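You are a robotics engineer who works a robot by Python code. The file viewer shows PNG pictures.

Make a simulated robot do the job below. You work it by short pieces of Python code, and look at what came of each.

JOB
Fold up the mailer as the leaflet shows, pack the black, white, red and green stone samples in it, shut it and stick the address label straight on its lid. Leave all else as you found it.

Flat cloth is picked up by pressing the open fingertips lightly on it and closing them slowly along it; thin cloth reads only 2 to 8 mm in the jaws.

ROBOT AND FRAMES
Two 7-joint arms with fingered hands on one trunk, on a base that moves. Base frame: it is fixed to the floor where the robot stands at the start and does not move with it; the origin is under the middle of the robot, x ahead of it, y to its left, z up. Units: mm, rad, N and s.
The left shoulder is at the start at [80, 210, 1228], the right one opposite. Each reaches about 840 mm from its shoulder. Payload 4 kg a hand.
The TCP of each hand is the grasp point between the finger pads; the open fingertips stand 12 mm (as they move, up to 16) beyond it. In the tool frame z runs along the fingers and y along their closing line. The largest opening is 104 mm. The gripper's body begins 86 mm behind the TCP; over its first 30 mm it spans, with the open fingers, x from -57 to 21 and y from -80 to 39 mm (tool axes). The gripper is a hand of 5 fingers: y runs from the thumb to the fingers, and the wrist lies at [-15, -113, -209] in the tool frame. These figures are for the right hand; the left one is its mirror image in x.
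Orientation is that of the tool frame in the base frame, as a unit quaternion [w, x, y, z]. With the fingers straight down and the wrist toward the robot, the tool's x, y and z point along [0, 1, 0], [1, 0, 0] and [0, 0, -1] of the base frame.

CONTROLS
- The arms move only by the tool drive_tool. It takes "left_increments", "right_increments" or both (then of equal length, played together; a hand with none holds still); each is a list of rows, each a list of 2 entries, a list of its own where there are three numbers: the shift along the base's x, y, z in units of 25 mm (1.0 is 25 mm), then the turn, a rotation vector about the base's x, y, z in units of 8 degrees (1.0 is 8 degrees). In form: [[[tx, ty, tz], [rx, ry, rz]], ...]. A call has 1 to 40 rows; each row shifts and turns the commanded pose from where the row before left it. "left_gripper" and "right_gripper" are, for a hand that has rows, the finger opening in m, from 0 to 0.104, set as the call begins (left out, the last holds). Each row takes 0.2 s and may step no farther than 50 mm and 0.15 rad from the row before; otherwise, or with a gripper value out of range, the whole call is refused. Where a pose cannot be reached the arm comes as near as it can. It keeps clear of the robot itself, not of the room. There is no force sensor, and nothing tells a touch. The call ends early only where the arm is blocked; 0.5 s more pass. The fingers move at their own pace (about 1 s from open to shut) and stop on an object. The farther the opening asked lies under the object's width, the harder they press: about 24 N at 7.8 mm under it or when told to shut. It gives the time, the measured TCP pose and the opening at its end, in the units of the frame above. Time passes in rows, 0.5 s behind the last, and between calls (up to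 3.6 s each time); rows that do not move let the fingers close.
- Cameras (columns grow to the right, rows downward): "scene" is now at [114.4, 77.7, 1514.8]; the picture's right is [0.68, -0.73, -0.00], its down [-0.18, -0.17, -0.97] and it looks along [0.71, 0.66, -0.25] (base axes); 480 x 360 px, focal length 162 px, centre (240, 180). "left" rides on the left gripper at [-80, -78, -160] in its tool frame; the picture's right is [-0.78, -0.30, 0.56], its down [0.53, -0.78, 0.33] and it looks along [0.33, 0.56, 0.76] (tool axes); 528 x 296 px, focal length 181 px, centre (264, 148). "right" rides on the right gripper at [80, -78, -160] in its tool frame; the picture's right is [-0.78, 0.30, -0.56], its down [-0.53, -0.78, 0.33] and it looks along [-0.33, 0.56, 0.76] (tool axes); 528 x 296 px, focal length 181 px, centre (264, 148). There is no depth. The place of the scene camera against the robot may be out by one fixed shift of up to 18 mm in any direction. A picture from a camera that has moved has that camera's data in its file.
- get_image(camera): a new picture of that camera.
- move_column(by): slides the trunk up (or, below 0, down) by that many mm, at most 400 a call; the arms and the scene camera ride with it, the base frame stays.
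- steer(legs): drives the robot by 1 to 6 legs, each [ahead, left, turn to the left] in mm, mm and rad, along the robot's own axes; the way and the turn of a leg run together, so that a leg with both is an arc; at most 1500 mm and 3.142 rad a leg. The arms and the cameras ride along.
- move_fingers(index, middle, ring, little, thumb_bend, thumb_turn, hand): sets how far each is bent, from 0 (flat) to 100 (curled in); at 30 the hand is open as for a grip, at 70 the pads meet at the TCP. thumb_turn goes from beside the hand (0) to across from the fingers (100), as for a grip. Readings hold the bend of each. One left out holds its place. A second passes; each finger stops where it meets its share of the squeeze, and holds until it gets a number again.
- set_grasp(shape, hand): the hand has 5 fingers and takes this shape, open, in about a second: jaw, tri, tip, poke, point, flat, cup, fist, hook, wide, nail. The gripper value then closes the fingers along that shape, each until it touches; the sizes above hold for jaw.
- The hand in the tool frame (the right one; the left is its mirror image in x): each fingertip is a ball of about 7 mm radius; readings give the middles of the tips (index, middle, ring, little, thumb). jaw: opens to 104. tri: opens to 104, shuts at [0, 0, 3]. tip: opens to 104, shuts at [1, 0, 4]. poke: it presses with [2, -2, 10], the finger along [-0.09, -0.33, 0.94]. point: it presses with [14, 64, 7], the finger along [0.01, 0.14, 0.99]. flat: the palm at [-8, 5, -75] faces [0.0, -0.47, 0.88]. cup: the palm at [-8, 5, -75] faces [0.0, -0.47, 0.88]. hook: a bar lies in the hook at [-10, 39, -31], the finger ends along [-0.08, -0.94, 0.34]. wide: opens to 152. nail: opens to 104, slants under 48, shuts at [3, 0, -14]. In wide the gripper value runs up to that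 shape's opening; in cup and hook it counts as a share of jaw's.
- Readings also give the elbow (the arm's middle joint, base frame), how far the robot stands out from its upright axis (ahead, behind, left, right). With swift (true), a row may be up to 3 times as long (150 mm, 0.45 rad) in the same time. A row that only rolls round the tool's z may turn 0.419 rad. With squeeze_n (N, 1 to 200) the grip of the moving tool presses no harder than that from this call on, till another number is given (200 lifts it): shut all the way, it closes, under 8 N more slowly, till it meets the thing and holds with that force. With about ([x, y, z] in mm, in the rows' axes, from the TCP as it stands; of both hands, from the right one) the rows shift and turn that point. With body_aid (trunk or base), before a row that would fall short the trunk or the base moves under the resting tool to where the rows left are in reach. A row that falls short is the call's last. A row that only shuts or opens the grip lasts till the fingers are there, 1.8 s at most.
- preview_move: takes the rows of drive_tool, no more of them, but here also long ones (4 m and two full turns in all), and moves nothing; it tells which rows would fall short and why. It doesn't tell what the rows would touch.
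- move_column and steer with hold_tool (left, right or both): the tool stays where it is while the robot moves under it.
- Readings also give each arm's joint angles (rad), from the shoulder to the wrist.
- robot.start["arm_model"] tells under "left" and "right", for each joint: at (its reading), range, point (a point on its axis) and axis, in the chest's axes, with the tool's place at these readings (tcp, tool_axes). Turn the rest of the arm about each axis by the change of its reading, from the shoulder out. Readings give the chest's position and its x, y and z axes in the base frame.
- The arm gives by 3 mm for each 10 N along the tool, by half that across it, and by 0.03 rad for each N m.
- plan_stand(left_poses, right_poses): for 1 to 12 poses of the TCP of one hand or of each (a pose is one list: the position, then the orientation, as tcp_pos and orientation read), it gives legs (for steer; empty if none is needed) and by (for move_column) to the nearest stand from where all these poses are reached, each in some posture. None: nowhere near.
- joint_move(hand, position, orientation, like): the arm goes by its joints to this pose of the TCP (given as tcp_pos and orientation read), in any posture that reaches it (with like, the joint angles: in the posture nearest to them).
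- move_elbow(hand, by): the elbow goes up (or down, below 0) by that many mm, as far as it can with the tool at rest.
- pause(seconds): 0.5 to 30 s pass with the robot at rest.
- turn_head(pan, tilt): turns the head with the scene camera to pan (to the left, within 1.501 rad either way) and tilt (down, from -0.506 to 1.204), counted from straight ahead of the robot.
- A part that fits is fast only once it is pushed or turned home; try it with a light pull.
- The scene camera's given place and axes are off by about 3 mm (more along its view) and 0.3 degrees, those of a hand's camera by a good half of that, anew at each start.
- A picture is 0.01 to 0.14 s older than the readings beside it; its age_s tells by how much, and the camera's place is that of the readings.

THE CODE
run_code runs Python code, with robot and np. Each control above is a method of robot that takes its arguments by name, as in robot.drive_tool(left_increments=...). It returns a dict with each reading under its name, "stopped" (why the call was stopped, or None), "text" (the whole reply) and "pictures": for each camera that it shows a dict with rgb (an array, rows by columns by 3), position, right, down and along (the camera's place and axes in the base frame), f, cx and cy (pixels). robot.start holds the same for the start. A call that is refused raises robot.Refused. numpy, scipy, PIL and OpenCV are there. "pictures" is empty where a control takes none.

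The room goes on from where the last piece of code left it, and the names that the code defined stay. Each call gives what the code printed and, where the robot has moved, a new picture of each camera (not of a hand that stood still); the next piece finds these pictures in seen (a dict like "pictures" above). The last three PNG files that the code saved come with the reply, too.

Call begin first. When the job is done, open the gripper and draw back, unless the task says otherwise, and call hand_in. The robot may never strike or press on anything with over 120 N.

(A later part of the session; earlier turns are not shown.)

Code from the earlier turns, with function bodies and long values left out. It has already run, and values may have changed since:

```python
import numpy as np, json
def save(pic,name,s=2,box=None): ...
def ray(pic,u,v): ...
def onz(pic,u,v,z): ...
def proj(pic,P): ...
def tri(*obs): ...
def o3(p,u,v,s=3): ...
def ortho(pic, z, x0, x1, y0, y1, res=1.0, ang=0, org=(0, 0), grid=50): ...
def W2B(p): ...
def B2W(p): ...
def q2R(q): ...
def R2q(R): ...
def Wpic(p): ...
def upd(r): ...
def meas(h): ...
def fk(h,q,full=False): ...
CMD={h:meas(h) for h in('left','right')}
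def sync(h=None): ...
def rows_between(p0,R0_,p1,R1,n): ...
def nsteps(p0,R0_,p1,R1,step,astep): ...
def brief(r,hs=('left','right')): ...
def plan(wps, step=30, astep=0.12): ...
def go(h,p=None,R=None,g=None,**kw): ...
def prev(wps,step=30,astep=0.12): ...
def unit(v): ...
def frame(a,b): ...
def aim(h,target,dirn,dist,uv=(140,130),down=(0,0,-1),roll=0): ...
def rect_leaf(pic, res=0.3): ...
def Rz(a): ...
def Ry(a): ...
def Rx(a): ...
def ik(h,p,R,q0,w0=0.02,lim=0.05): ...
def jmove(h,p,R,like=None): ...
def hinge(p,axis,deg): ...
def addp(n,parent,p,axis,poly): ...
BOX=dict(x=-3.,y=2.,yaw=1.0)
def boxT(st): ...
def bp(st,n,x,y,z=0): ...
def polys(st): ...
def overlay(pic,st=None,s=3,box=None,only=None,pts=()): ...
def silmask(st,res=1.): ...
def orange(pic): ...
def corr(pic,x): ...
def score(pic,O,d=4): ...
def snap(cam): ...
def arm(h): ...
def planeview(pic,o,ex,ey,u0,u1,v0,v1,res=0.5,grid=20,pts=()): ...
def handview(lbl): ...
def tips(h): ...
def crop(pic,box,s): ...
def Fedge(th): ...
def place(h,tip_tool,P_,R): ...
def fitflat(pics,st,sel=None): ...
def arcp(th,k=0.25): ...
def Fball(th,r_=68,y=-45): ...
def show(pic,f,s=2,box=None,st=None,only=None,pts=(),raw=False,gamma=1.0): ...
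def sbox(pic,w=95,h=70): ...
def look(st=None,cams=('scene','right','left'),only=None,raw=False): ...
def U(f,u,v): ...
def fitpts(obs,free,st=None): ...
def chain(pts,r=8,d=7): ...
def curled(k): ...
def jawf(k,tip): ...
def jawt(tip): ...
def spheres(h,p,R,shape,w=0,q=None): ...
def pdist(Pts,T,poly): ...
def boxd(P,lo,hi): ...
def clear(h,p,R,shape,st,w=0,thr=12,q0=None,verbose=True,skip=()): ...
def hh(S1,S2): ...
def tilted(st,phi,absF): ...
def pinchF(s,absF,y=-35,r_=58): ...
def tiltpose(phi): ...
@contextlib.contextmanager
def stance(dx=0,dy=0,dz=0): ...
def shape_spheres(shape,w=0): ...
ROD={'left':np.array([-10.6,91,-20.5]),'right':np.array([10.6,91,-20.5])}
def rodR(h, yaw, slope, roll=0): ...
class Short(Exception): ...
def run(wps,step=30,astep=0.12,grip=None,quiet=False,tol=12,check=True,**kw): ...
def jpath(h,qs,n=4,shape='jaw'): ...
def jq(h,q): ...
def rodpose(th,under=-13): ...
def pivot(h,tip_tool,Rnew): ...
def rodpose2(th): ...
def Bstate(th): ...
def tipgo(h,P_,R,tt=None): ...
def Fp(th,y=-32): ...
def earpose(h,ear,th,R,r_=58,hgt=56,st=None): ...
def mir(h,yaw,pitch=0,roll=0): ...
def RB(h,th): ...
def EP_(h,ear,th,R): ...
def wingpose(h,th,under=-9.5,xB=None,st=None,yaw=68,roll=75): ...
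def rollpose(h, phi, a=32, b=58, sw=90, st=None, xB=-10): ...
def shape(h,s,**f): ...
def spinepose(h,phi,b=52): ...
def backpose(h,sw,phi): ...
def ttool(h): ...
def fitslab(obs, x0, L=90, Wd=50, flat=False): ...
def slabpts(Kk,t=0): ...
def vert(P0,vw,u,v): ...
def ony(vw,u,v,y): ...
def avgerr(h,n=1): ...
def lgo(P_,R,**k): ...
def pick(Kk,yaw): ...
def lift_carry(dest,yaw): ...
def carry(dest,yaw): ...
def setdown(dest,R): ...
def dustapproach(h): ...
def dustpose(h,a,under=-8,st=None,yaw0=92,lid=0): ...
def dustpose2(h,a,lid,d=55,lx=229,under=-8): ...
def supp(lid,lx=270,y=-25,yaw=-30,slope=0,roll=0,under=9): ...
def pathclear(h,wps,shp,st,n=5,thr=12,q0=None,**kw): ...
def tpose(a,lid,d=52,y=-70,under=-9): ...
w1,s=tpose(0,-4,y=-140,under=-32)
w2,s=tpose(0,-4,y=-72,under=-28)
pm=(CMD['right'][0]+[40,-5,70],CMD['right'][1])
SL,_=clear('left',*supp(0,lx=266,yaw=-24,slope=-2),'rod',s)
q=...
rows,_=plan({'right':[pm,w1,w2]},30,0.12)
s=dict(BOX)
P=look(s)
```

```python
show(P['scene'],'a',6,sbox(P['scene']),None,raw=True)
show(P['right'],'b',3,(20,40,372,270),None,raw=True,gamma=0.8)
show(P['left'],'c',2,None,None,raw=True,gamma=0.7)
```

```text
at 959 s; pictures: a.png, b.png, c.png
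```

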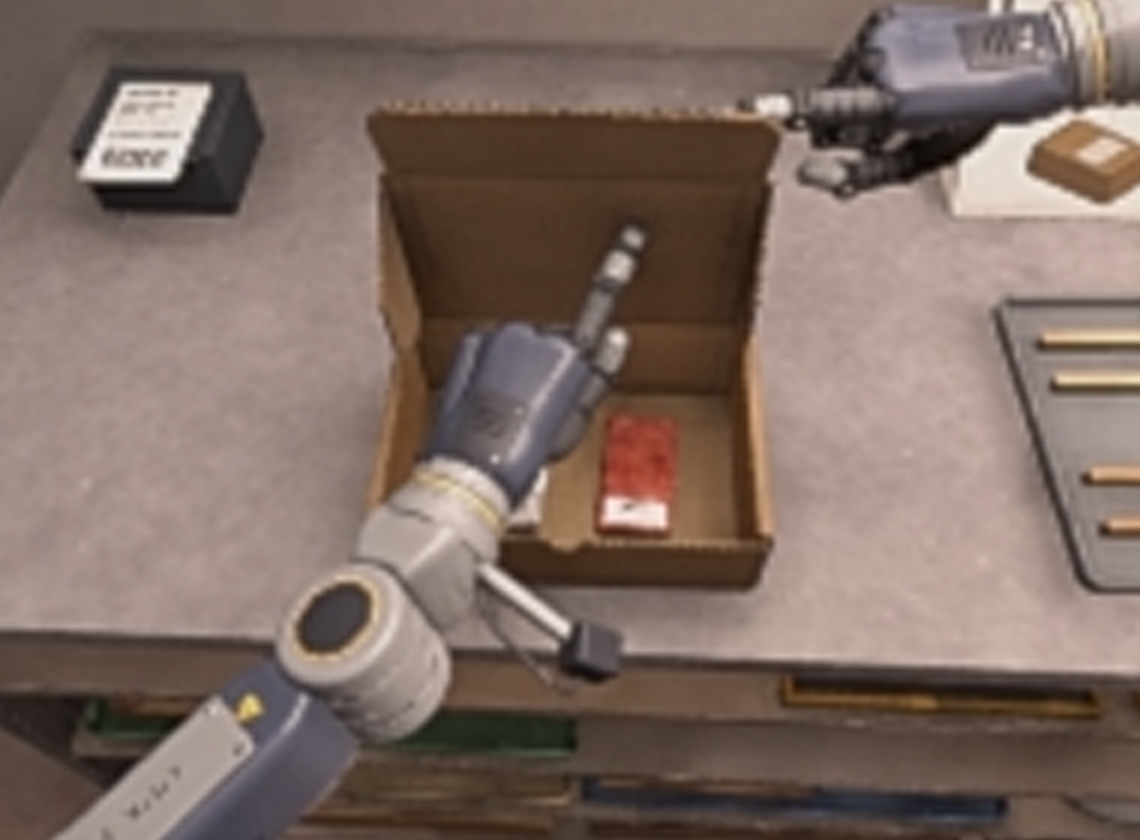

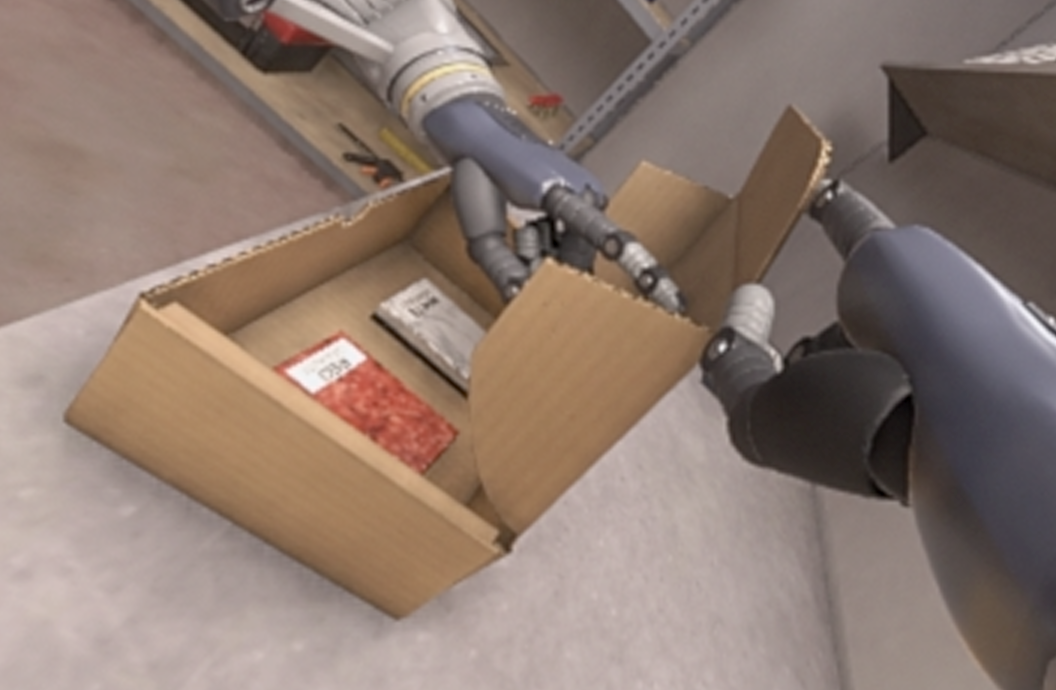

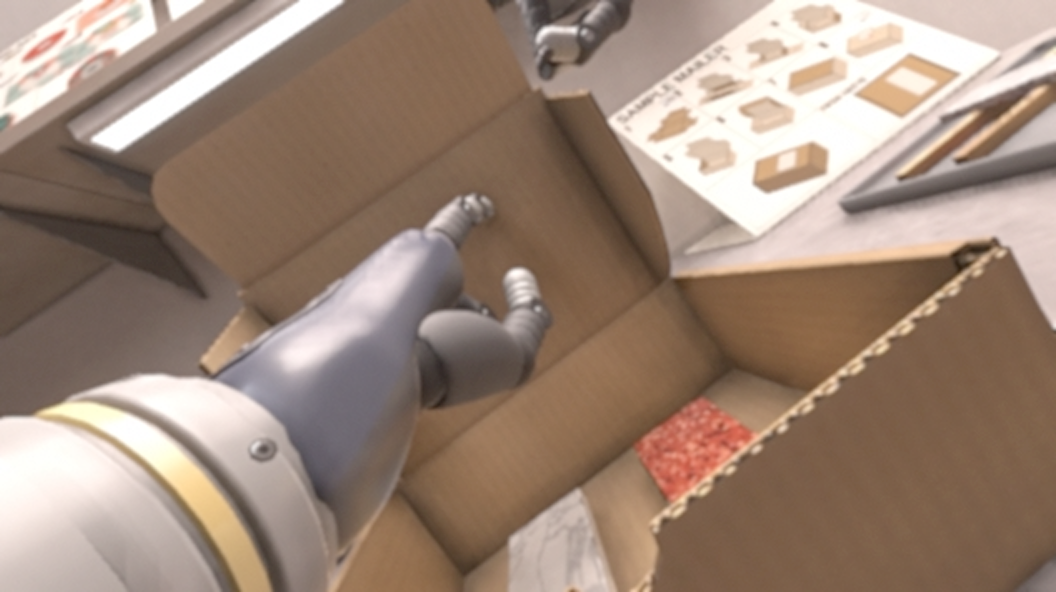

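```python
obs=[(('base',-79.5,-124.3),U('b',66,418)),(('base',79.5,-124.3),U('b',402,617)),(('F',-148,0),U('b',347,226)),(('F',-148,0),U('a',568,552)),
(('base',-79.5,-124.3),U('a',752,586)),(('dR',282,-181.5),U('b',548,260)),(('dL',282,181.5),U('b',643,163)),(('dL',305,112),U('b',730,197)),
(('tuck',313,107.5),U('c',243,289)),(('tuck',313,-107.5),U('c',531,90)),(('tuck',380,102),U('c',154,178)),(('tuck',380,102),U('b',792,107)),(('dR',282,-181.5),U('c',590,92)),(('dL',282,181.5),U('c',202,362)),
(('tuck',380,102),U('a',370,117)),(('tuck',380,-102),U('a',779,125)),(('lid',158,-112),U('c',668,277)),(('lid',313,112),U('a',382,175))]
s=dict(BOX); s.update(x=-80,lid=12,tuck=15)
o=fitpts(obs,['x','y','yaw','B','F','lid','tuck','dL','dR'],s); BOX.update(o)
show(P['scene'],'a',6,sbox(P['scene']),BOX)
show(P['right'],'b',3,(20,40,372,270),BOX)
def inpanel(st,n,Pw): return (np.linalg.inv(boxT(st)[n])@np.r_[Pw,1])[:3]
print(inpanel(BOX,'lid',tips('left')[0]),inpanel(BOX,'tuck',tips('right')[0]))
```

```text
res [-0.3  3.1 -1.4  3.4 -0.1 -0.3 -0.5 -1.  -0.1  0.5 -3.3  0.6 -1.6  0.7
  0.5  1.6  0.4 -0.2  0.3 -1.2 -1.3  4.1 -0.5  2.3 -2.4 -0.6 -0.3 -0.3
 -0.1 -1.6 -0.7 -1.1 -4.   2.1 -0.7 -0.1]
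{'x': -82.8, 'y': 8.2, 'yaw': -2.4, 'B': 84.9, 'F': 85.0, 'lid': 13.4, 'tuck': 8.8, 'dL': 95.3, 'dR': 98.1}
[272.132 -35.479   9.539] [361.306 -71.529  -4.191]
at 959 s; pictures: a.png, b.png
```

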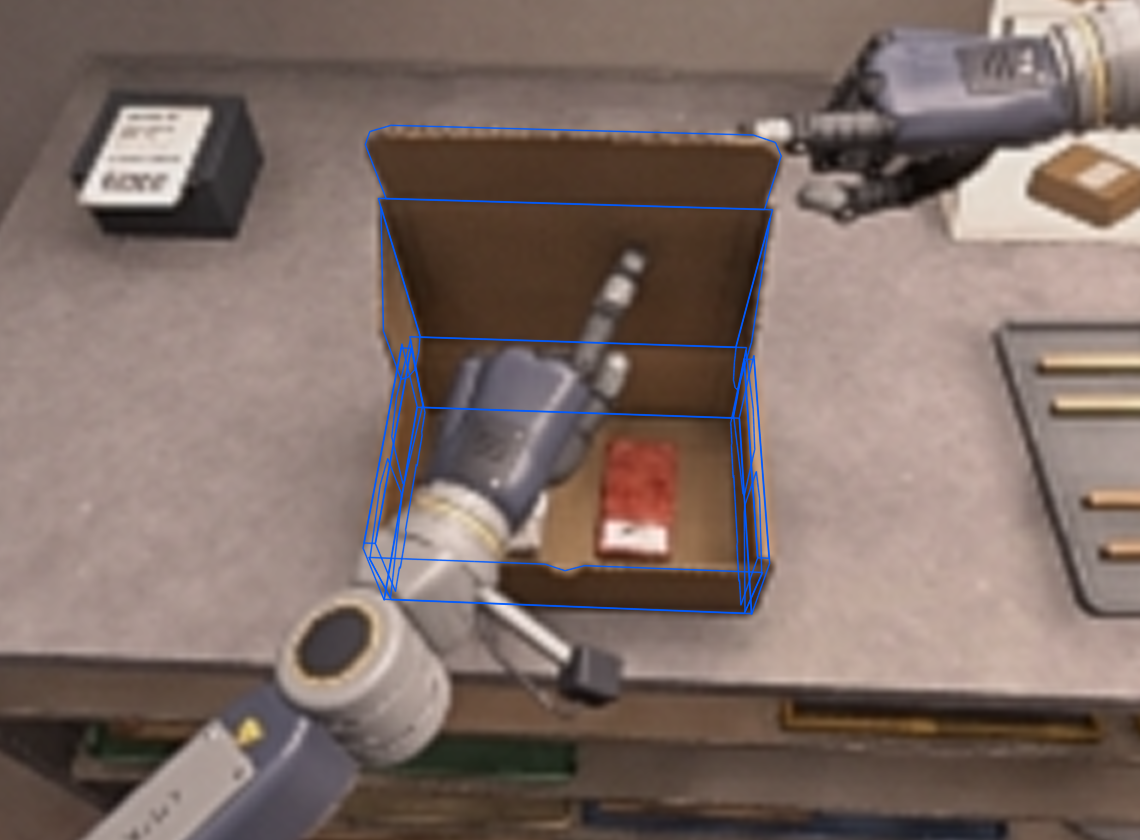

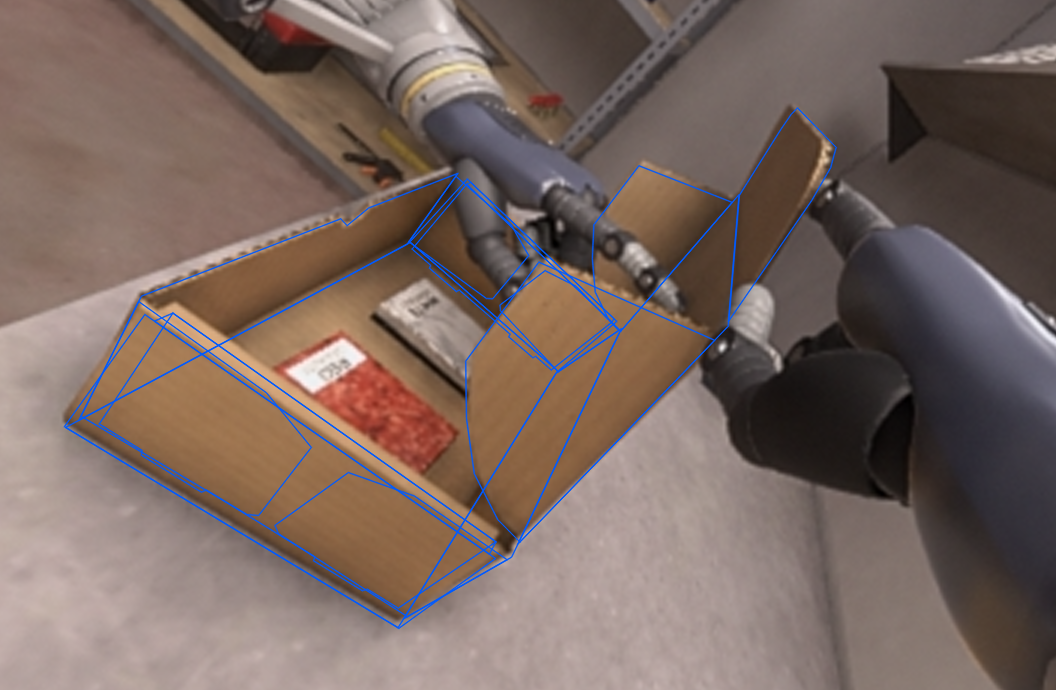

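```python
BOX['F']=86; BOX['B']=85.5; BOX['lid']=12.5
L0=12
run({'right':[tpose(8,L0,d=57,under=-16)[0]]},step=6,astep=0.05)
run({'left':[supp(L0,lx=285,y=-40,yaw=-22,slope=-6,under=12),supp(L0,lx=302,y=-45,yaw=-22,slope=-8,under=9)]},step=8,astep=0.05)
run({'right':[tpose(a,L0,d=57)[0] for a in (10,20,30,40)]},step=5,astep=0.05)
s=dict(BOX); s['lid']=L0; s['tuck']=40
print(avgerr('left'),ttool('left')[0],ttool('right')[0])
P=look(s)
```

```text
t=960.3 stopped=None
 right p=[   3.7 -134.3 1073.4] err=[-1.3 -2.2  0.1] aerr=[-0.2  0.1  0.2] w=54.6 q=[ 0.83  1.23 -1.21  1.15  2.27 -1.35 -1.51]
t=961.9 stopped=None
 left p=[-52.5 -13.3 977.7] err=[ 1.   1.2 -0.2] aerr=[-0.   0.3  0. ] w=51.0 q=[ 1.46  0.26 -2.18  1.84 -1.17 -0.33  1.36]
t=964.6 stopped=None
 right p=[ -28.9 -134.7 1061.8] err=[-0.4 -3.2  0.7] aerr=[ 0.4  0.5 -0.8] w=51.4 q=[ 0.91  1.2  -1.25  1.28  2.25 -1.34 -1.48]
[0.87  1.588 1.27 ] [-10.8  95.9 -25.2] [ 11.7  96.9 -25.3]
at 965 s; pictures: scene, right, left, a.png, b.png, c.png
```

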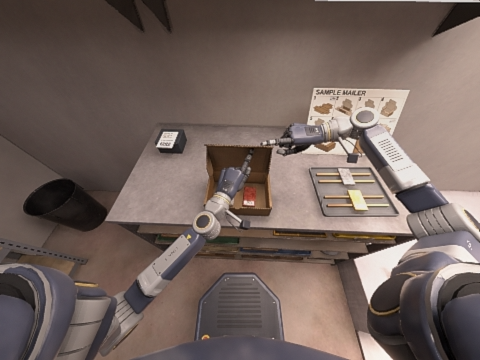

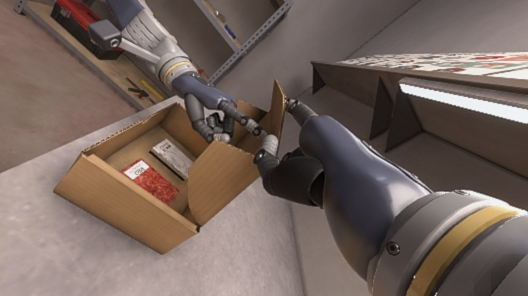

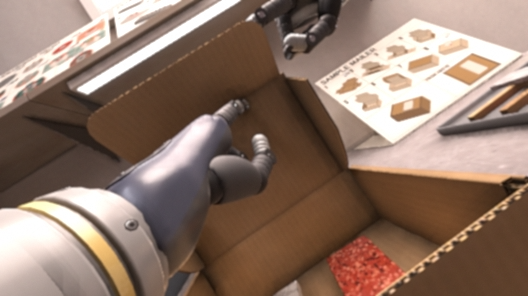

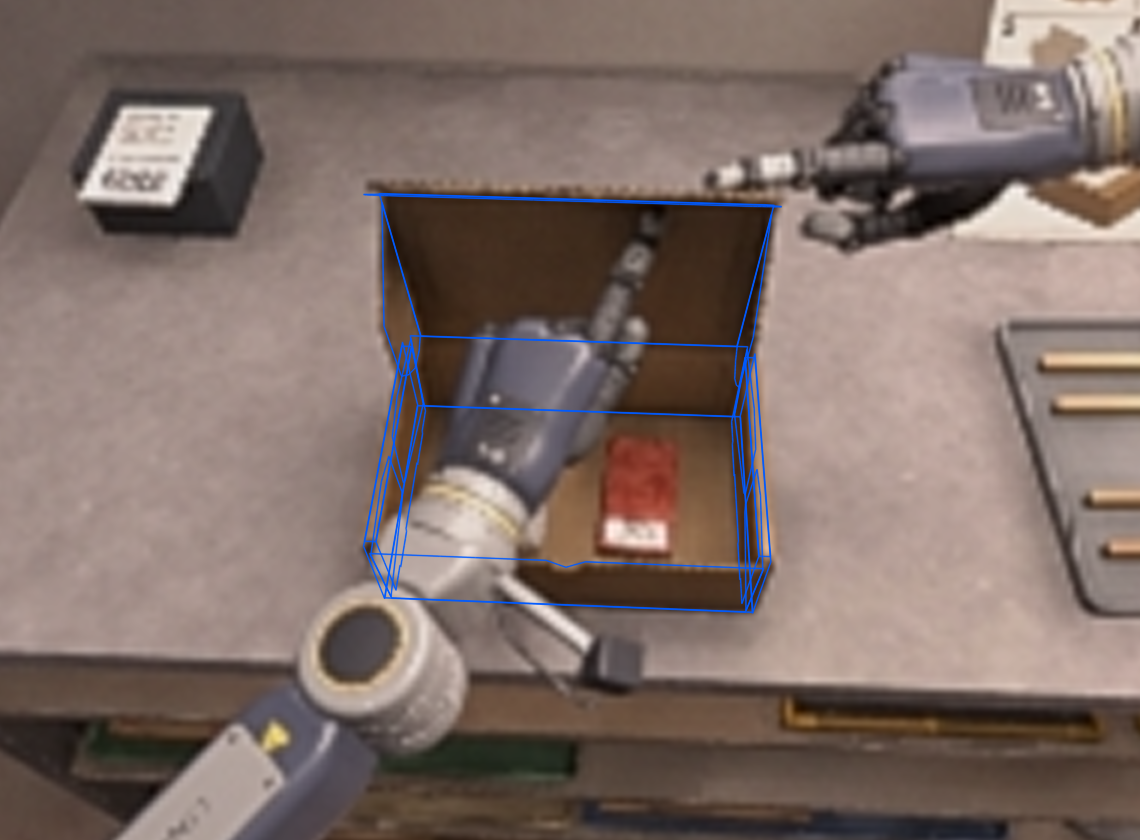

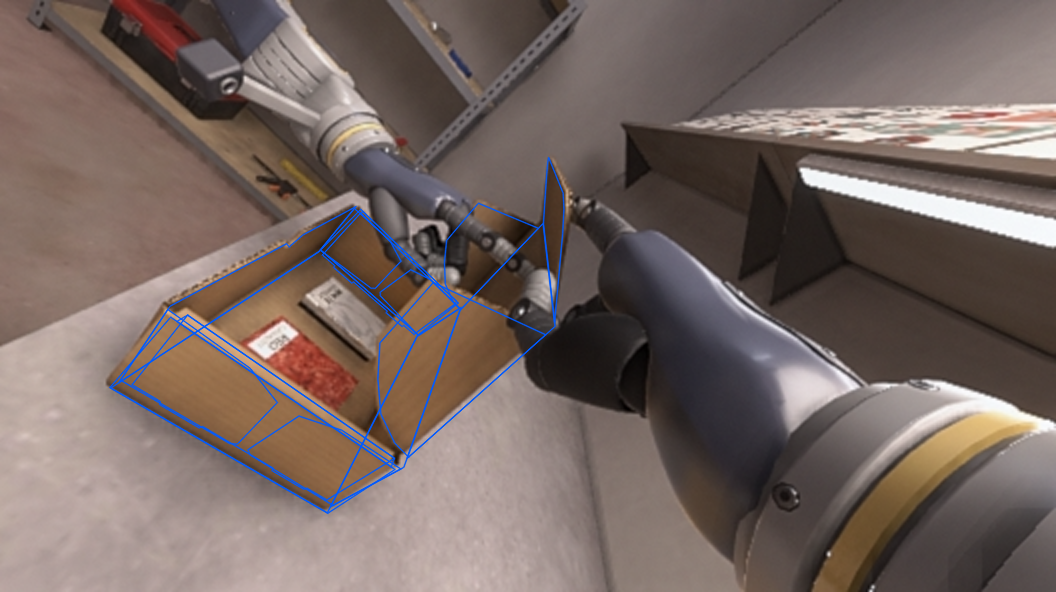

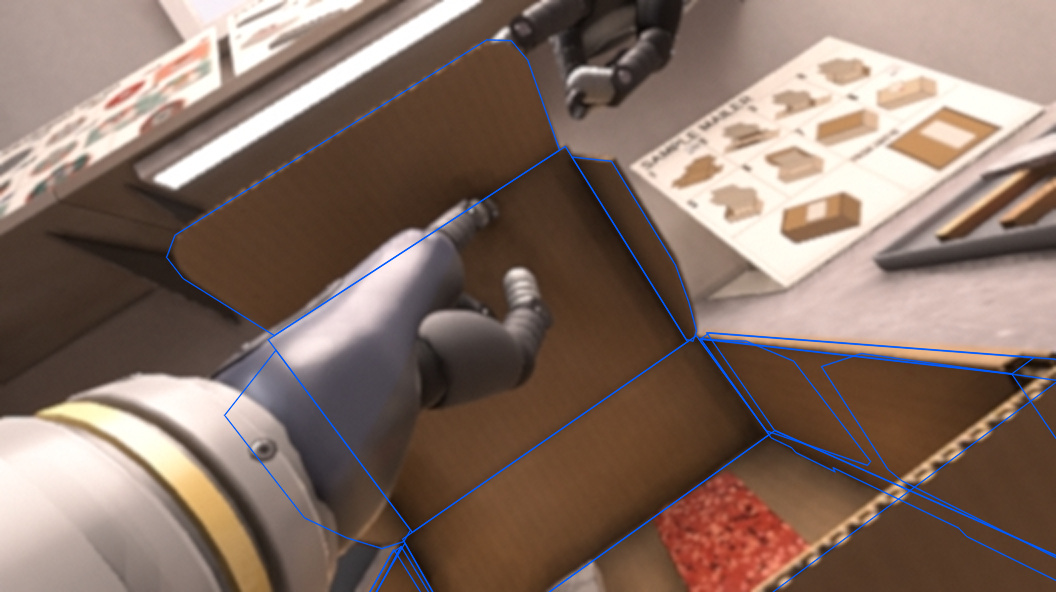

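```python
run({'right':[tpose(a,L0,d=56)[0] for a in (50,60,70,78)]},step=5,astep=0.05)
for a,lx in ((78,302),(90,292),(100,283),(110,272),(118,264)):
    w,s=tpose(a,L0,d=55)
    SL,_=clear('left',*supp(L0,lx=lx,y=-45,yaw=-22,slope=-8,under=9),'rod',s,thr=20)
    S,_=clear('right',*w,'rod',s); print('   hh',hh(S,SL))
s=dict(BOX); s['lid']=L0; s['tuck']=78
P=look(s)
```

```text
t=967.9 stopped=None
 right p=[ -70.1 -136.  1028.9] err=[-1.4 -1.2  0.6] aerr=[ 0.6  0.  -0.2] w=53.8 q=[ 1.08  1.13 -1.37  1.49  2.17 -1.21 -1.28]
left [-53. -15. 978.] q [ 1.47  0.24 -2.18  1.82 -1.2  -0.31  1.38]  lid 2@[-11, 91, -20] | tuck 11@[-11, 91, -20]
right [ -68. -135. 1028.] q [ 1.06  1.13 -1.37  1.47  2.16 -1.21 -1.28]  tuck -7@[11, 91, -20]
   hh 32
left [-52. -15. 968.] q [ 1.49  0.24 -2.2   1.79 -1.31 -0.3   1.48]  lid 2@[-11, 91, -20] | tuck 10@[-11, 68, -60]
right [ -76. -135. 1017.] q [ 1.1   1.12 -1.41  1.52  2.13 -1.16 -1.22]  tuck -8@[11, 91, -20]
   hh 32
left [-51. -15. 959.] q [ 1.49  0.25 -2.19  1.76 -1.4  -0.3   1.58]  lid 2@[-11, 91, -20] | tuck 10@[-11, 68, -60]
right [ -82. -135. 1007.] q [ 1.13  1.1  -1.44  1.55  2.11 -1.13 -1.16]  tuck -8@[11, 91, -20]
   hh 32
left [-50. -15. 948.] q [ 1.44  0.26 -2.17  1.73 -1.5  -0.33  1.71]  F 12@[15, -62, -142] | lid 2@[-11, 91, -20] | tuck 9@[-11, 56, -68]
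right [ -86. -135.  999.] q [ 1.16  1.09 -1.48  1.57  2.09 -1.09 -1.11]  tuck -7@[11, 91, -20]
   hh 33
left [-49. -15. 940.] q [ 1.38  0.28 -2.14  1.7  -1.55 -0.35  1.79]  F 5@[15, -62, -142] | lid 2@[-11, 91, -20] | tuck 7@[-11, 62, -64]
right [ -88. -135.  992.] q [ 1.17  1.09 -1.5   1.59  2.07 -1.06 -1.07]  tuck -6@[11, 91, -20] | dR 11@[11, 76, -47]
   hh 33
at 968 s; pictures: scene, right, a.png, b.png, c.png
```

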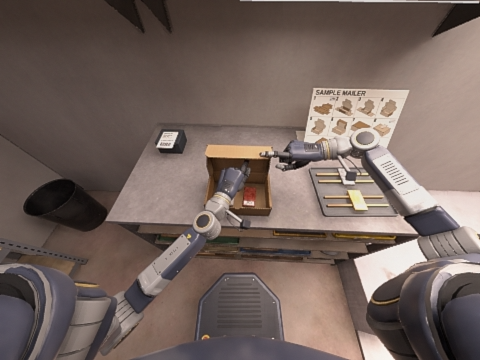

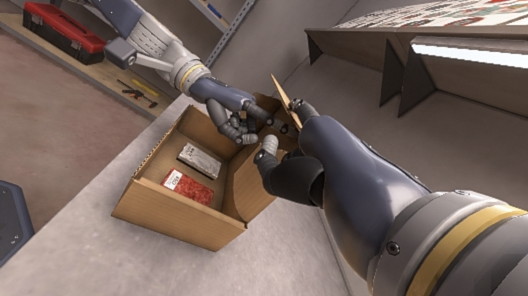

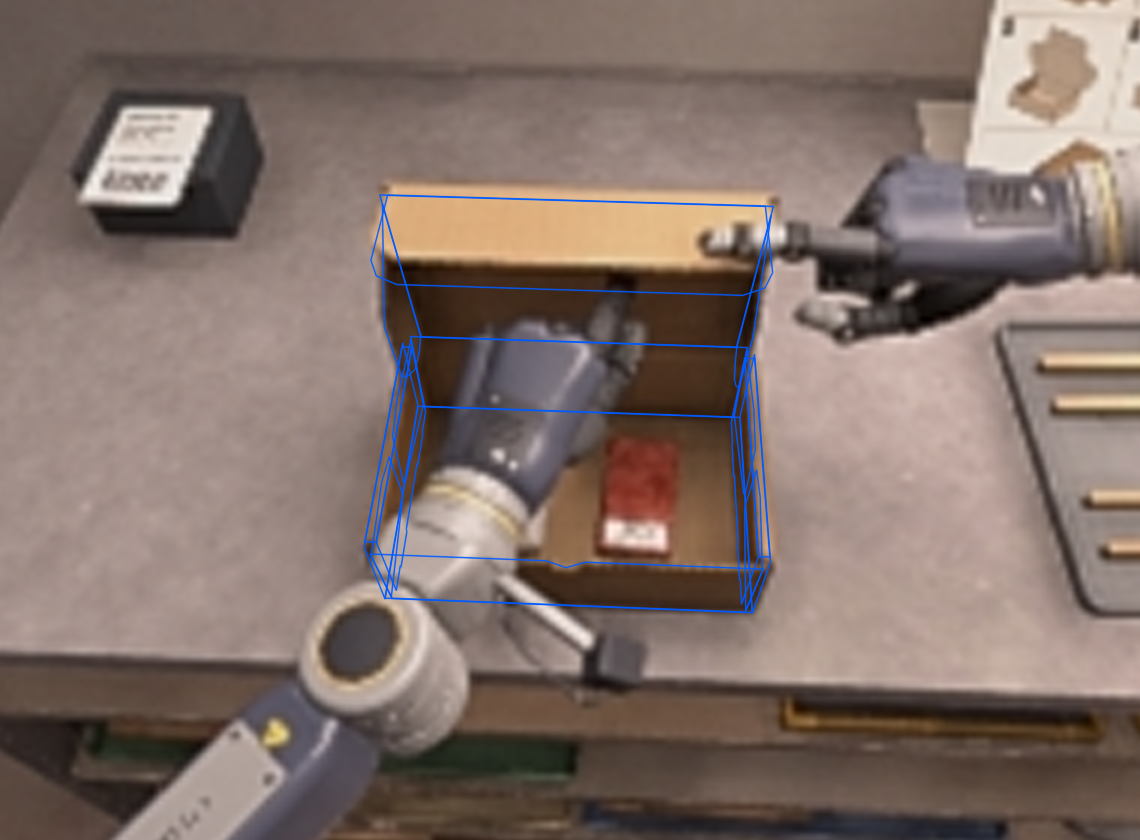

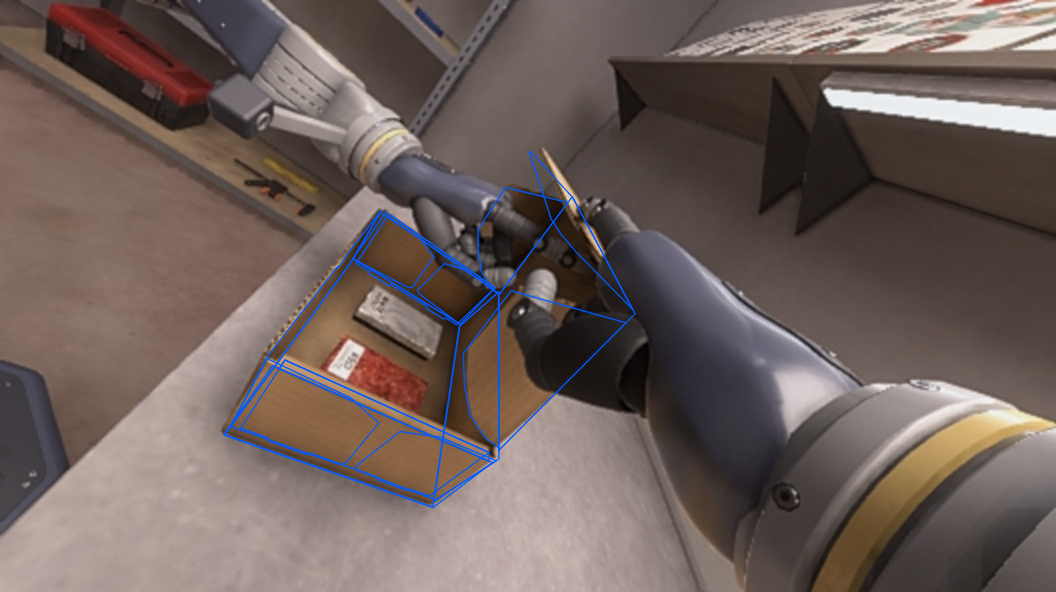

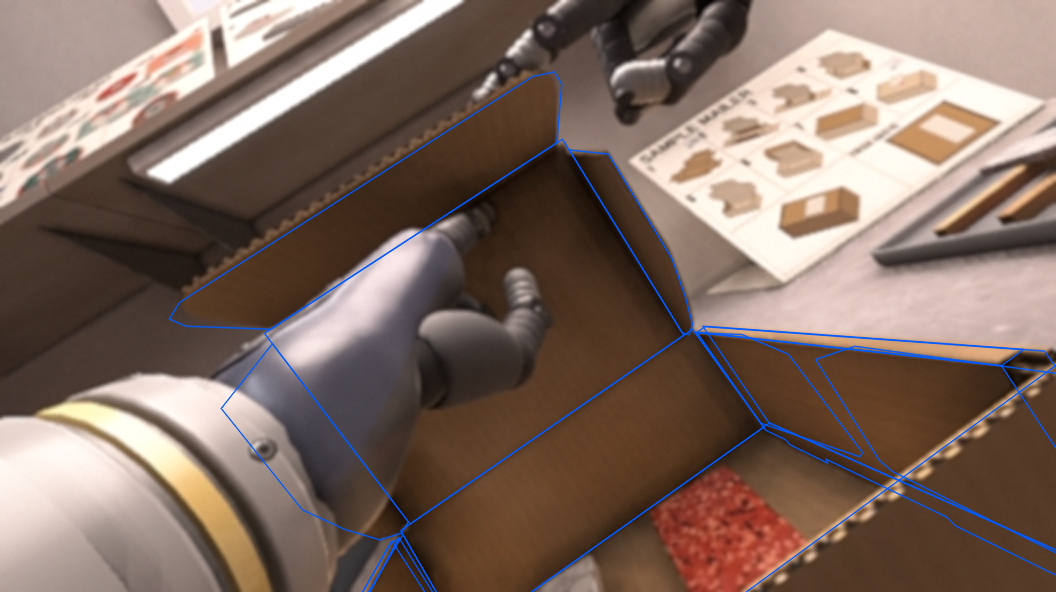

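```python
seq=((86,297),(95,289),(104,281),(112,274))
run({'right':[tpose(a,L0,d=54)[0] for a,lx in seq],'left':[supp(L0,lx=lx,y=-45,yaw=-22,slope=-8,under=9) for a,lx in seq]},step=4,astep=0.05)
s=dict(BOX); s['lid']=L0; s['tuck']=104
P=look(s)
```

```text
t=971.2 stopped=None
 right p=[ -87.5 -137.2  998.2] err=[-1.9 -2.2  0.9] aerr=[ 0.8 -0.4  0.2] w=52.2 q=[ 1.18  1.08 -1.48  1.59  2.09 -1.09 -1.11]
 left p=[-50.2 -11.6 951.6] err=[-0.4  3.2  1.4] aerr=[0.2 0.3 0. ] w=49.0 q=[ 1.44  0.27 -2.18  1.75 -1.44 -0.34  1.65]
at 971 s; pictures: scene, right, left, a.png, b.png, c.png
```

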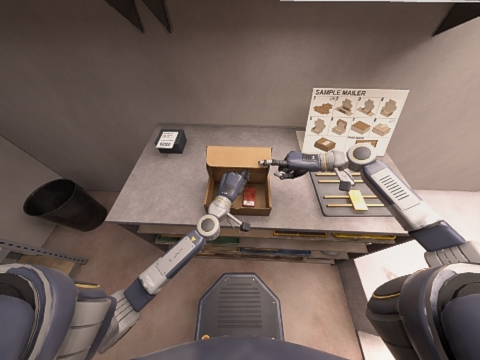

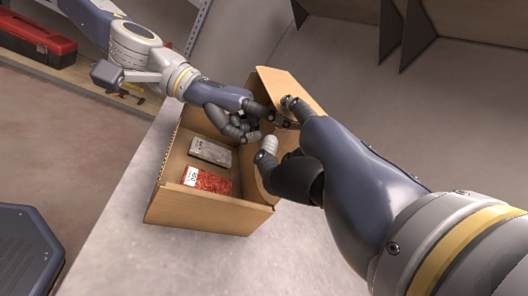

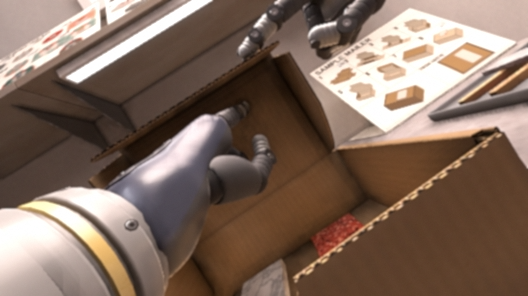

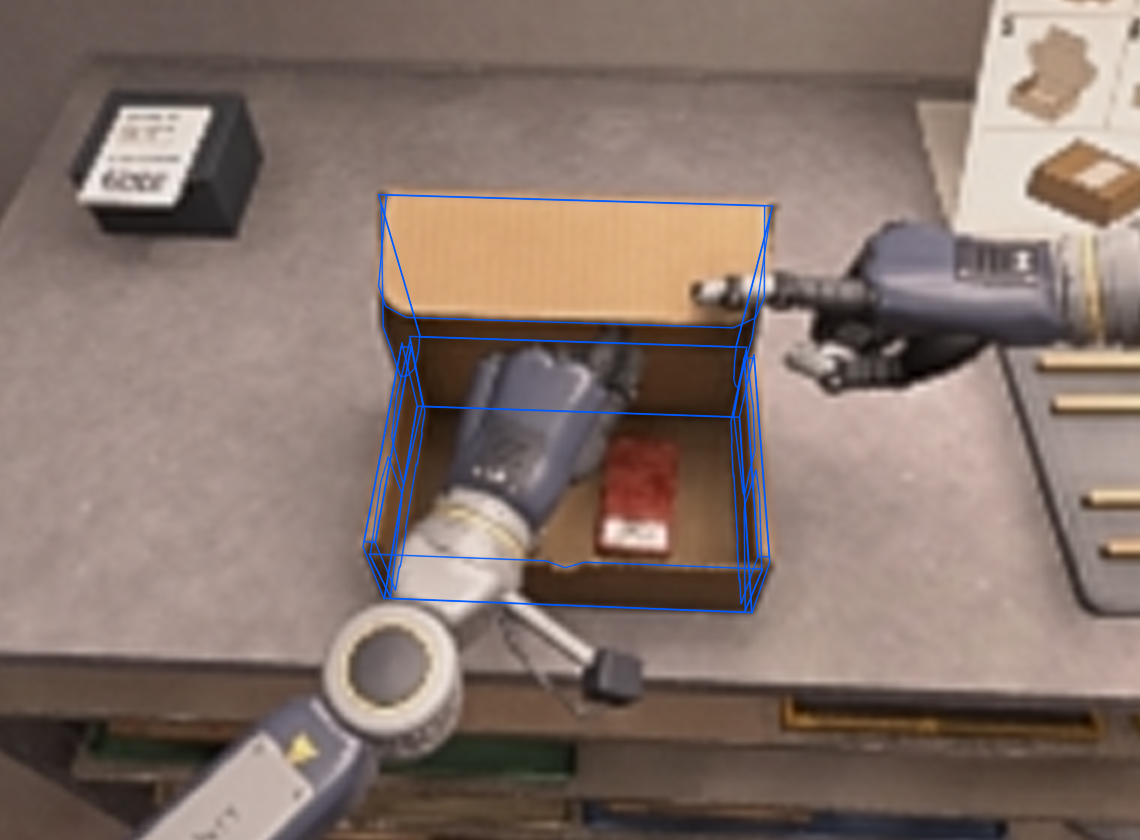

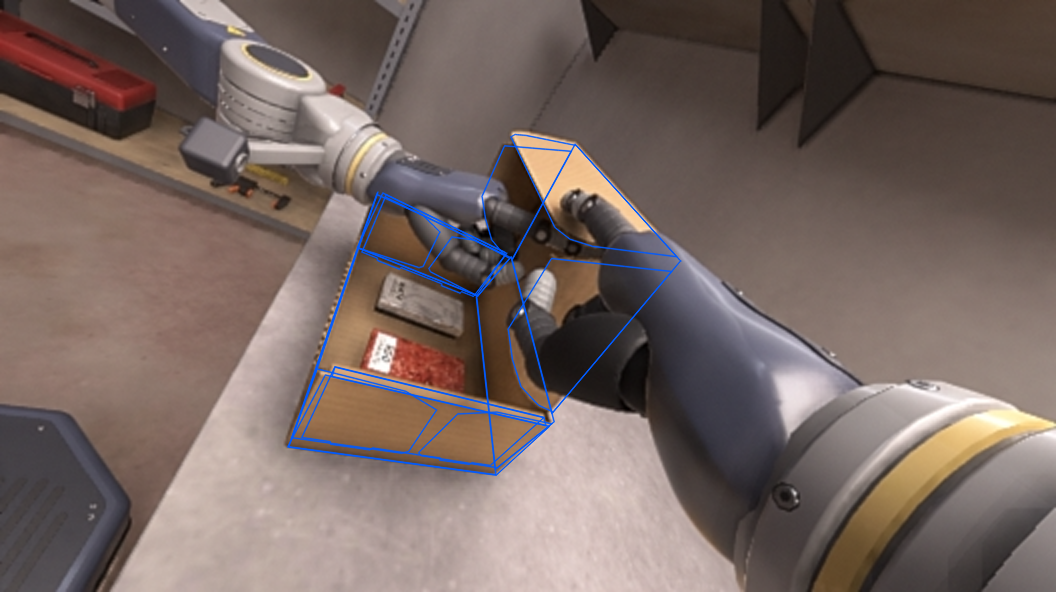

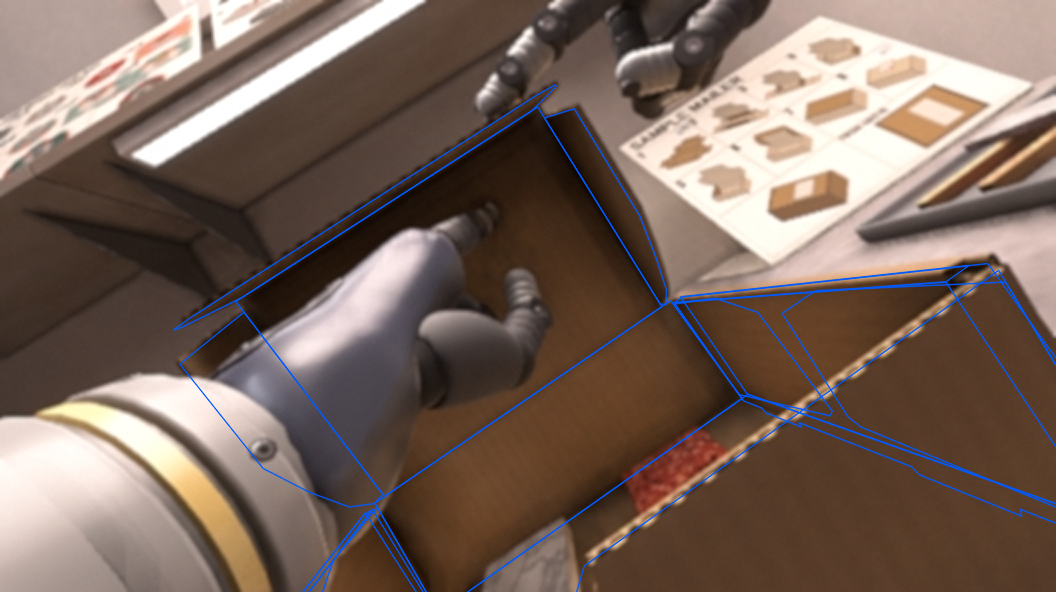

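```python
run({'right':[tpose(a,L0,d=54)[0] for a in (100,85,70,55)]+[tpose(55,L0,d=54,y=-150,under=-20)[0]]},step=10,astep=0.07)
wl=supp(L0,lx=280,y=-20,yaw=-22,slope=-2,under=100)
s=dict(BOX); s['lid']=L0; s['tuck']=75
pathclear('left',[wl],'rod',s,n=4,thr=20)
run({'left':[wl]},step=15,astep=0.05)
P=look(s)
```

```text
t=976.1 stopped=None
 right p=[ -43.2 -215.3 1056.6] err=[-0.9 -2.1 -1.3] aerr=[0.2 0.  0.2] w=51.0 q=[ 1.04  1.21 -1.24  1.2   2.27 -1.5  -1.52]
left [-74.  -7. 950.] q [ 1.48  0.37 -2.32  1.82 -1.39 -0.44  1.66]  
left [-99.   2. 949.] q [ 1.52  0.46 -2.44  1.9  -1.34 -0.53  1.65]  F 20@[-12, -27, -58]
left [-124.   10.  949.] q [ 1.49  0.57 -2.52  1.97 -1.31 -0.66  1.66]  
left [-148.   18.  948.] q [ 1.15  0.79 -2.52  2.03 -1.2  -1.01  1.78]  
t=978.0 stopped=None
 left p=[-148.5   20.2  949.5] err=[-0.2  2.2  1.1] aerr=[-0.1 -0.2  0. ] w=47.5 q=[ 1.35  0.7  -2.57  2.04 -1.26 -0.86  1.71]
at 978 s; pictures: scene, right, left, a.png, b.png, c.png
```

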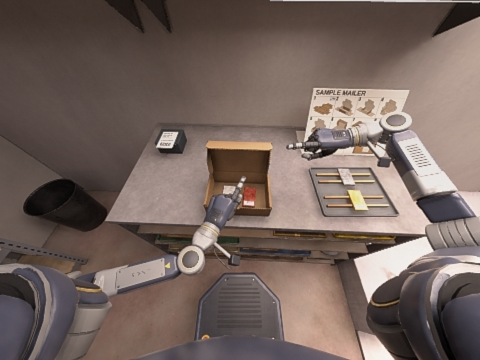

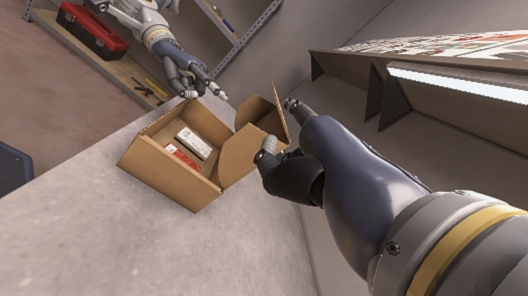

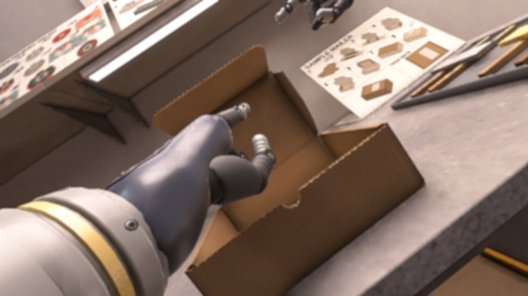

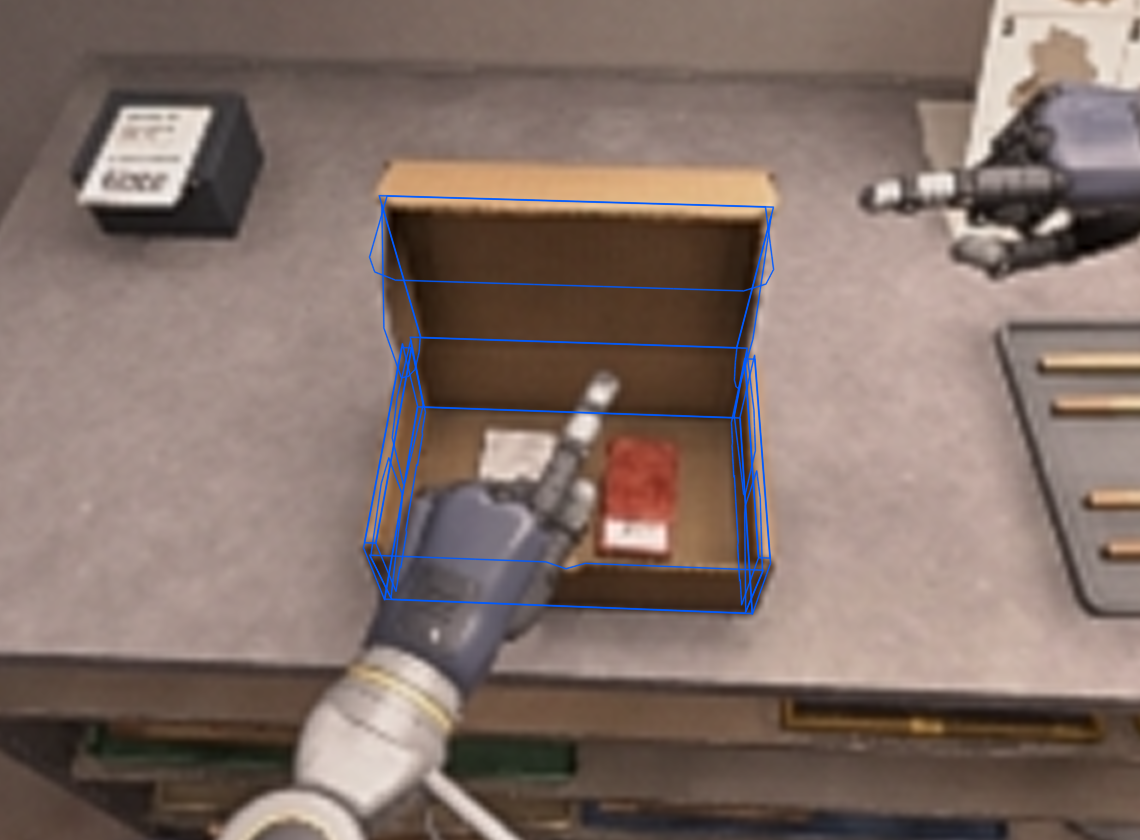

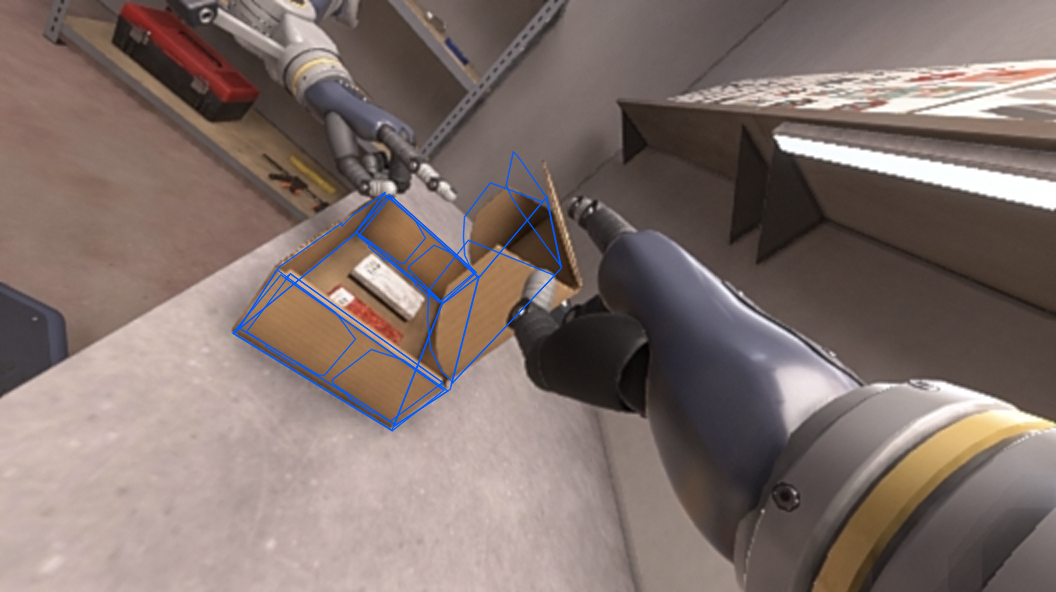

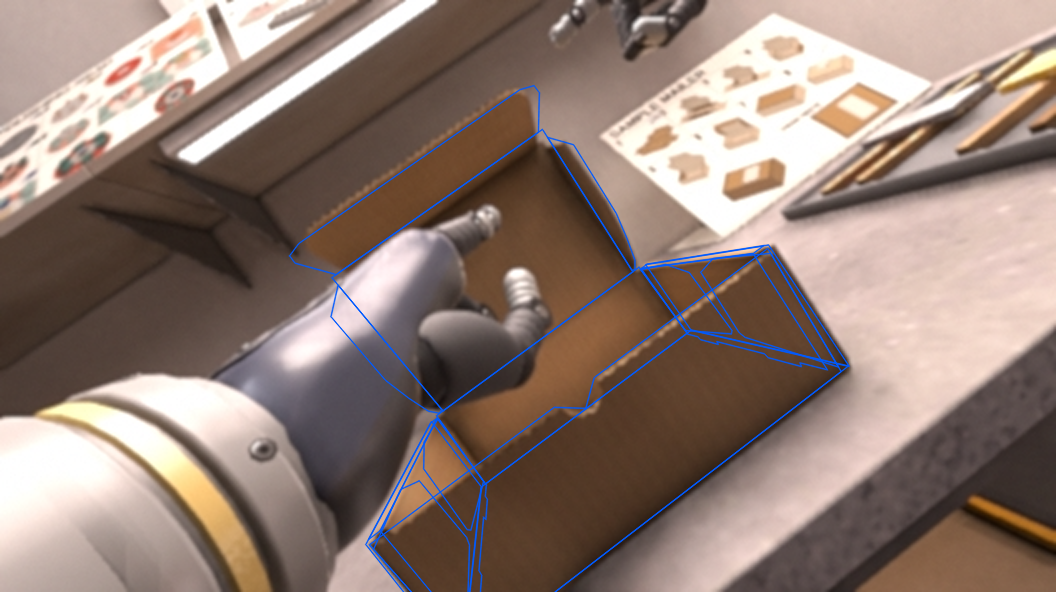

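```python
BOX['lid']=2; BOX['tuck']=68
def lpose(L,lx=288,y=-68,under=-10,tuck=68):
    s=dict(BOX); s['lid']=L; s['tuck']=tuck
    R=rodR('right',s['yaw']+np.interp(L,[0,30,60,95],[87,90,86,78]),np.interp(L,[0,50,95],[15,24,42]),np.interp(L,[0,40,95],[-25,-20,0]))
    return tipgo('right',bp(s,'lid',lx,y,under),R,ROD['right']),s
def gpose(L,a,d=40,y=35,under=-9,yaw=-50,slope=20,roll=0):
    s=dict(BOX); s['lid']=L; s['tuck']=a
    R=rodR('left',s['yaw']+yaw,slope,roll)
    return tipgo('left',bp(s,'tuck',313+d,y,under),R,ROD['left']),s
q=None
for L in (2,20,40,55,65,80,94.5):
    w,s=lpose(L,tuck=100); S,q=clear('right',*w,'rod',s,q0=q,thr=15)
print()
for L,a in ((45,68),(50,90),(55,105),(65,103),(70,100)):
    w,s=lpose(L,tuck=a); S,_=clear('right',*w,'rod',s,verbose=False)
    w,s=gpose(L,a); SL,q=clear('left',*w,'rod',s,thr=20,q0=[1,.5,-1.3,1.9,1.3,-1,-.8]); 
    print('   hh',hh(S,SL),'tuck tip',bp(s,'tuck',386,0),'F top',bp(s,'F',-158,20))
```

```text
right [  57. -131.  998.] q [ 0.67  1.15 -1.2   0.85  2.23 -1.34 -1.95]  lid -3@[11, 68, -60] | tuck 5@[11, 68, -60] | dR -1@[11, 68, -60]
right [  15. -132.  999.] q [ 0.79  1.13 -1.26  1.08  2.18 -1.31 -1.82]  lid 2@[11, 91, -20] | tuck 8@[11, 68, -60] | dR 5@[11, 68, -60]
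right [ -31. -135.  985.] q [ 0.94  1.1  -1.36  1.31  2.1  -1.25 -1.69]  lid -1@[11, 91, -20] | tuck 14@[11, 68, -60] | dR 10@[21, 21, -20]
right [ -68. -139.  965.] q [ 1.06  1.08 -1.46  1.47  2.03 -1.18 -1.52]  lid -3@[11, 91, -20] | dR 14@[21, 21, -20]
right [ -91. -143.  951.] q [ 1.13  1.09 -1.54  1.58  1.95 -1.12 -1.38]  lid -4@[11, 91, -20] | dR 14@[-9, 31, -33]
right [-120. -148.  928.] q [ 1.2   1.11 -1.66  1.7   1.82 -1.03 -1.16]  lid -5@[11, 91, -20] | dR 14@[-9, 31, -33]
right [-141. -150.  904.] q [ 1.23  1.13 -1.76  1.77  1.68 -0.96 -0.92]  lid -5@[11, 91, -20] | eFR 7@[21, 21, -20] | sR 3@[21, 21, -20] | pR 5@[21, 21, -20] | iR 12@[21, 21, -20]

left [-173.  111.  977.] q [ 1.82  0.72 -1.93  2.2   1.31 -0.84 -0.66]  tuck -7@[9, 32, -41]
   hh 113 tuck tip [-166.959   11.727 1023.958] F top [-166.864   31.741  929.309]
left [-177.  111.  950.] q [ 1.82  0.82 -2.06  2.15  1.36 -0.67 -0.73]  tuck -4@[27, 31, -38] | dL 14@[42, 31, -38]
   hh 110 tuck tip [-158.794   11.385  985.832] F top [-166.864   31.741  929.309]
left [-176.  111.  929.] q [ 1.82  0.83 -2.12  2.1   1.4  -0.6  -0.81]  tuck -2@[-11, 91, -20] | dL 7@[42, 31, -38]
   hh 108 tuck tip [-146.959   10.889  961.423] F top [-166.864   31.741  929.309]
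left [-187.  112.  904.] q [ 1.82  0.9  -2.24  2.06  1.49 -0.46 -0.93]  F 6@[26, 14, -37] | tuck -1@[-11, 91, -20] | eFL 9@[26, 5, -37] | sL 6@[40, 5, -37] | pL 6@[41, 14, -37] | iL 11@[41, 14, -37] | dL 11@[42, 31, -38]
   hh 108 tuck tip [-152.718   11.13   935.59 ] F top [-166.864   31.741  929.309]
left [-192.  112.  891.] q [ 1.82  0.91 -2.29  2.03  1.55 -0.41 -1.01]  F -2@[26, 22, -38] | tuck -1@[-11, 91, -20] | eFL -0@[42, 22, -38] | sL -3@[42, 22, -38] | pL -3@[42, 22, -38] | iL 1@[42, 22, -38] | dL 14@[42, 31, -38]
   hh 109 tuck tip [-156.398   11.285  922.861] F top [-166.864   31.741  929.309]
at 978 s; pictures: none, as the robot has not moved
```

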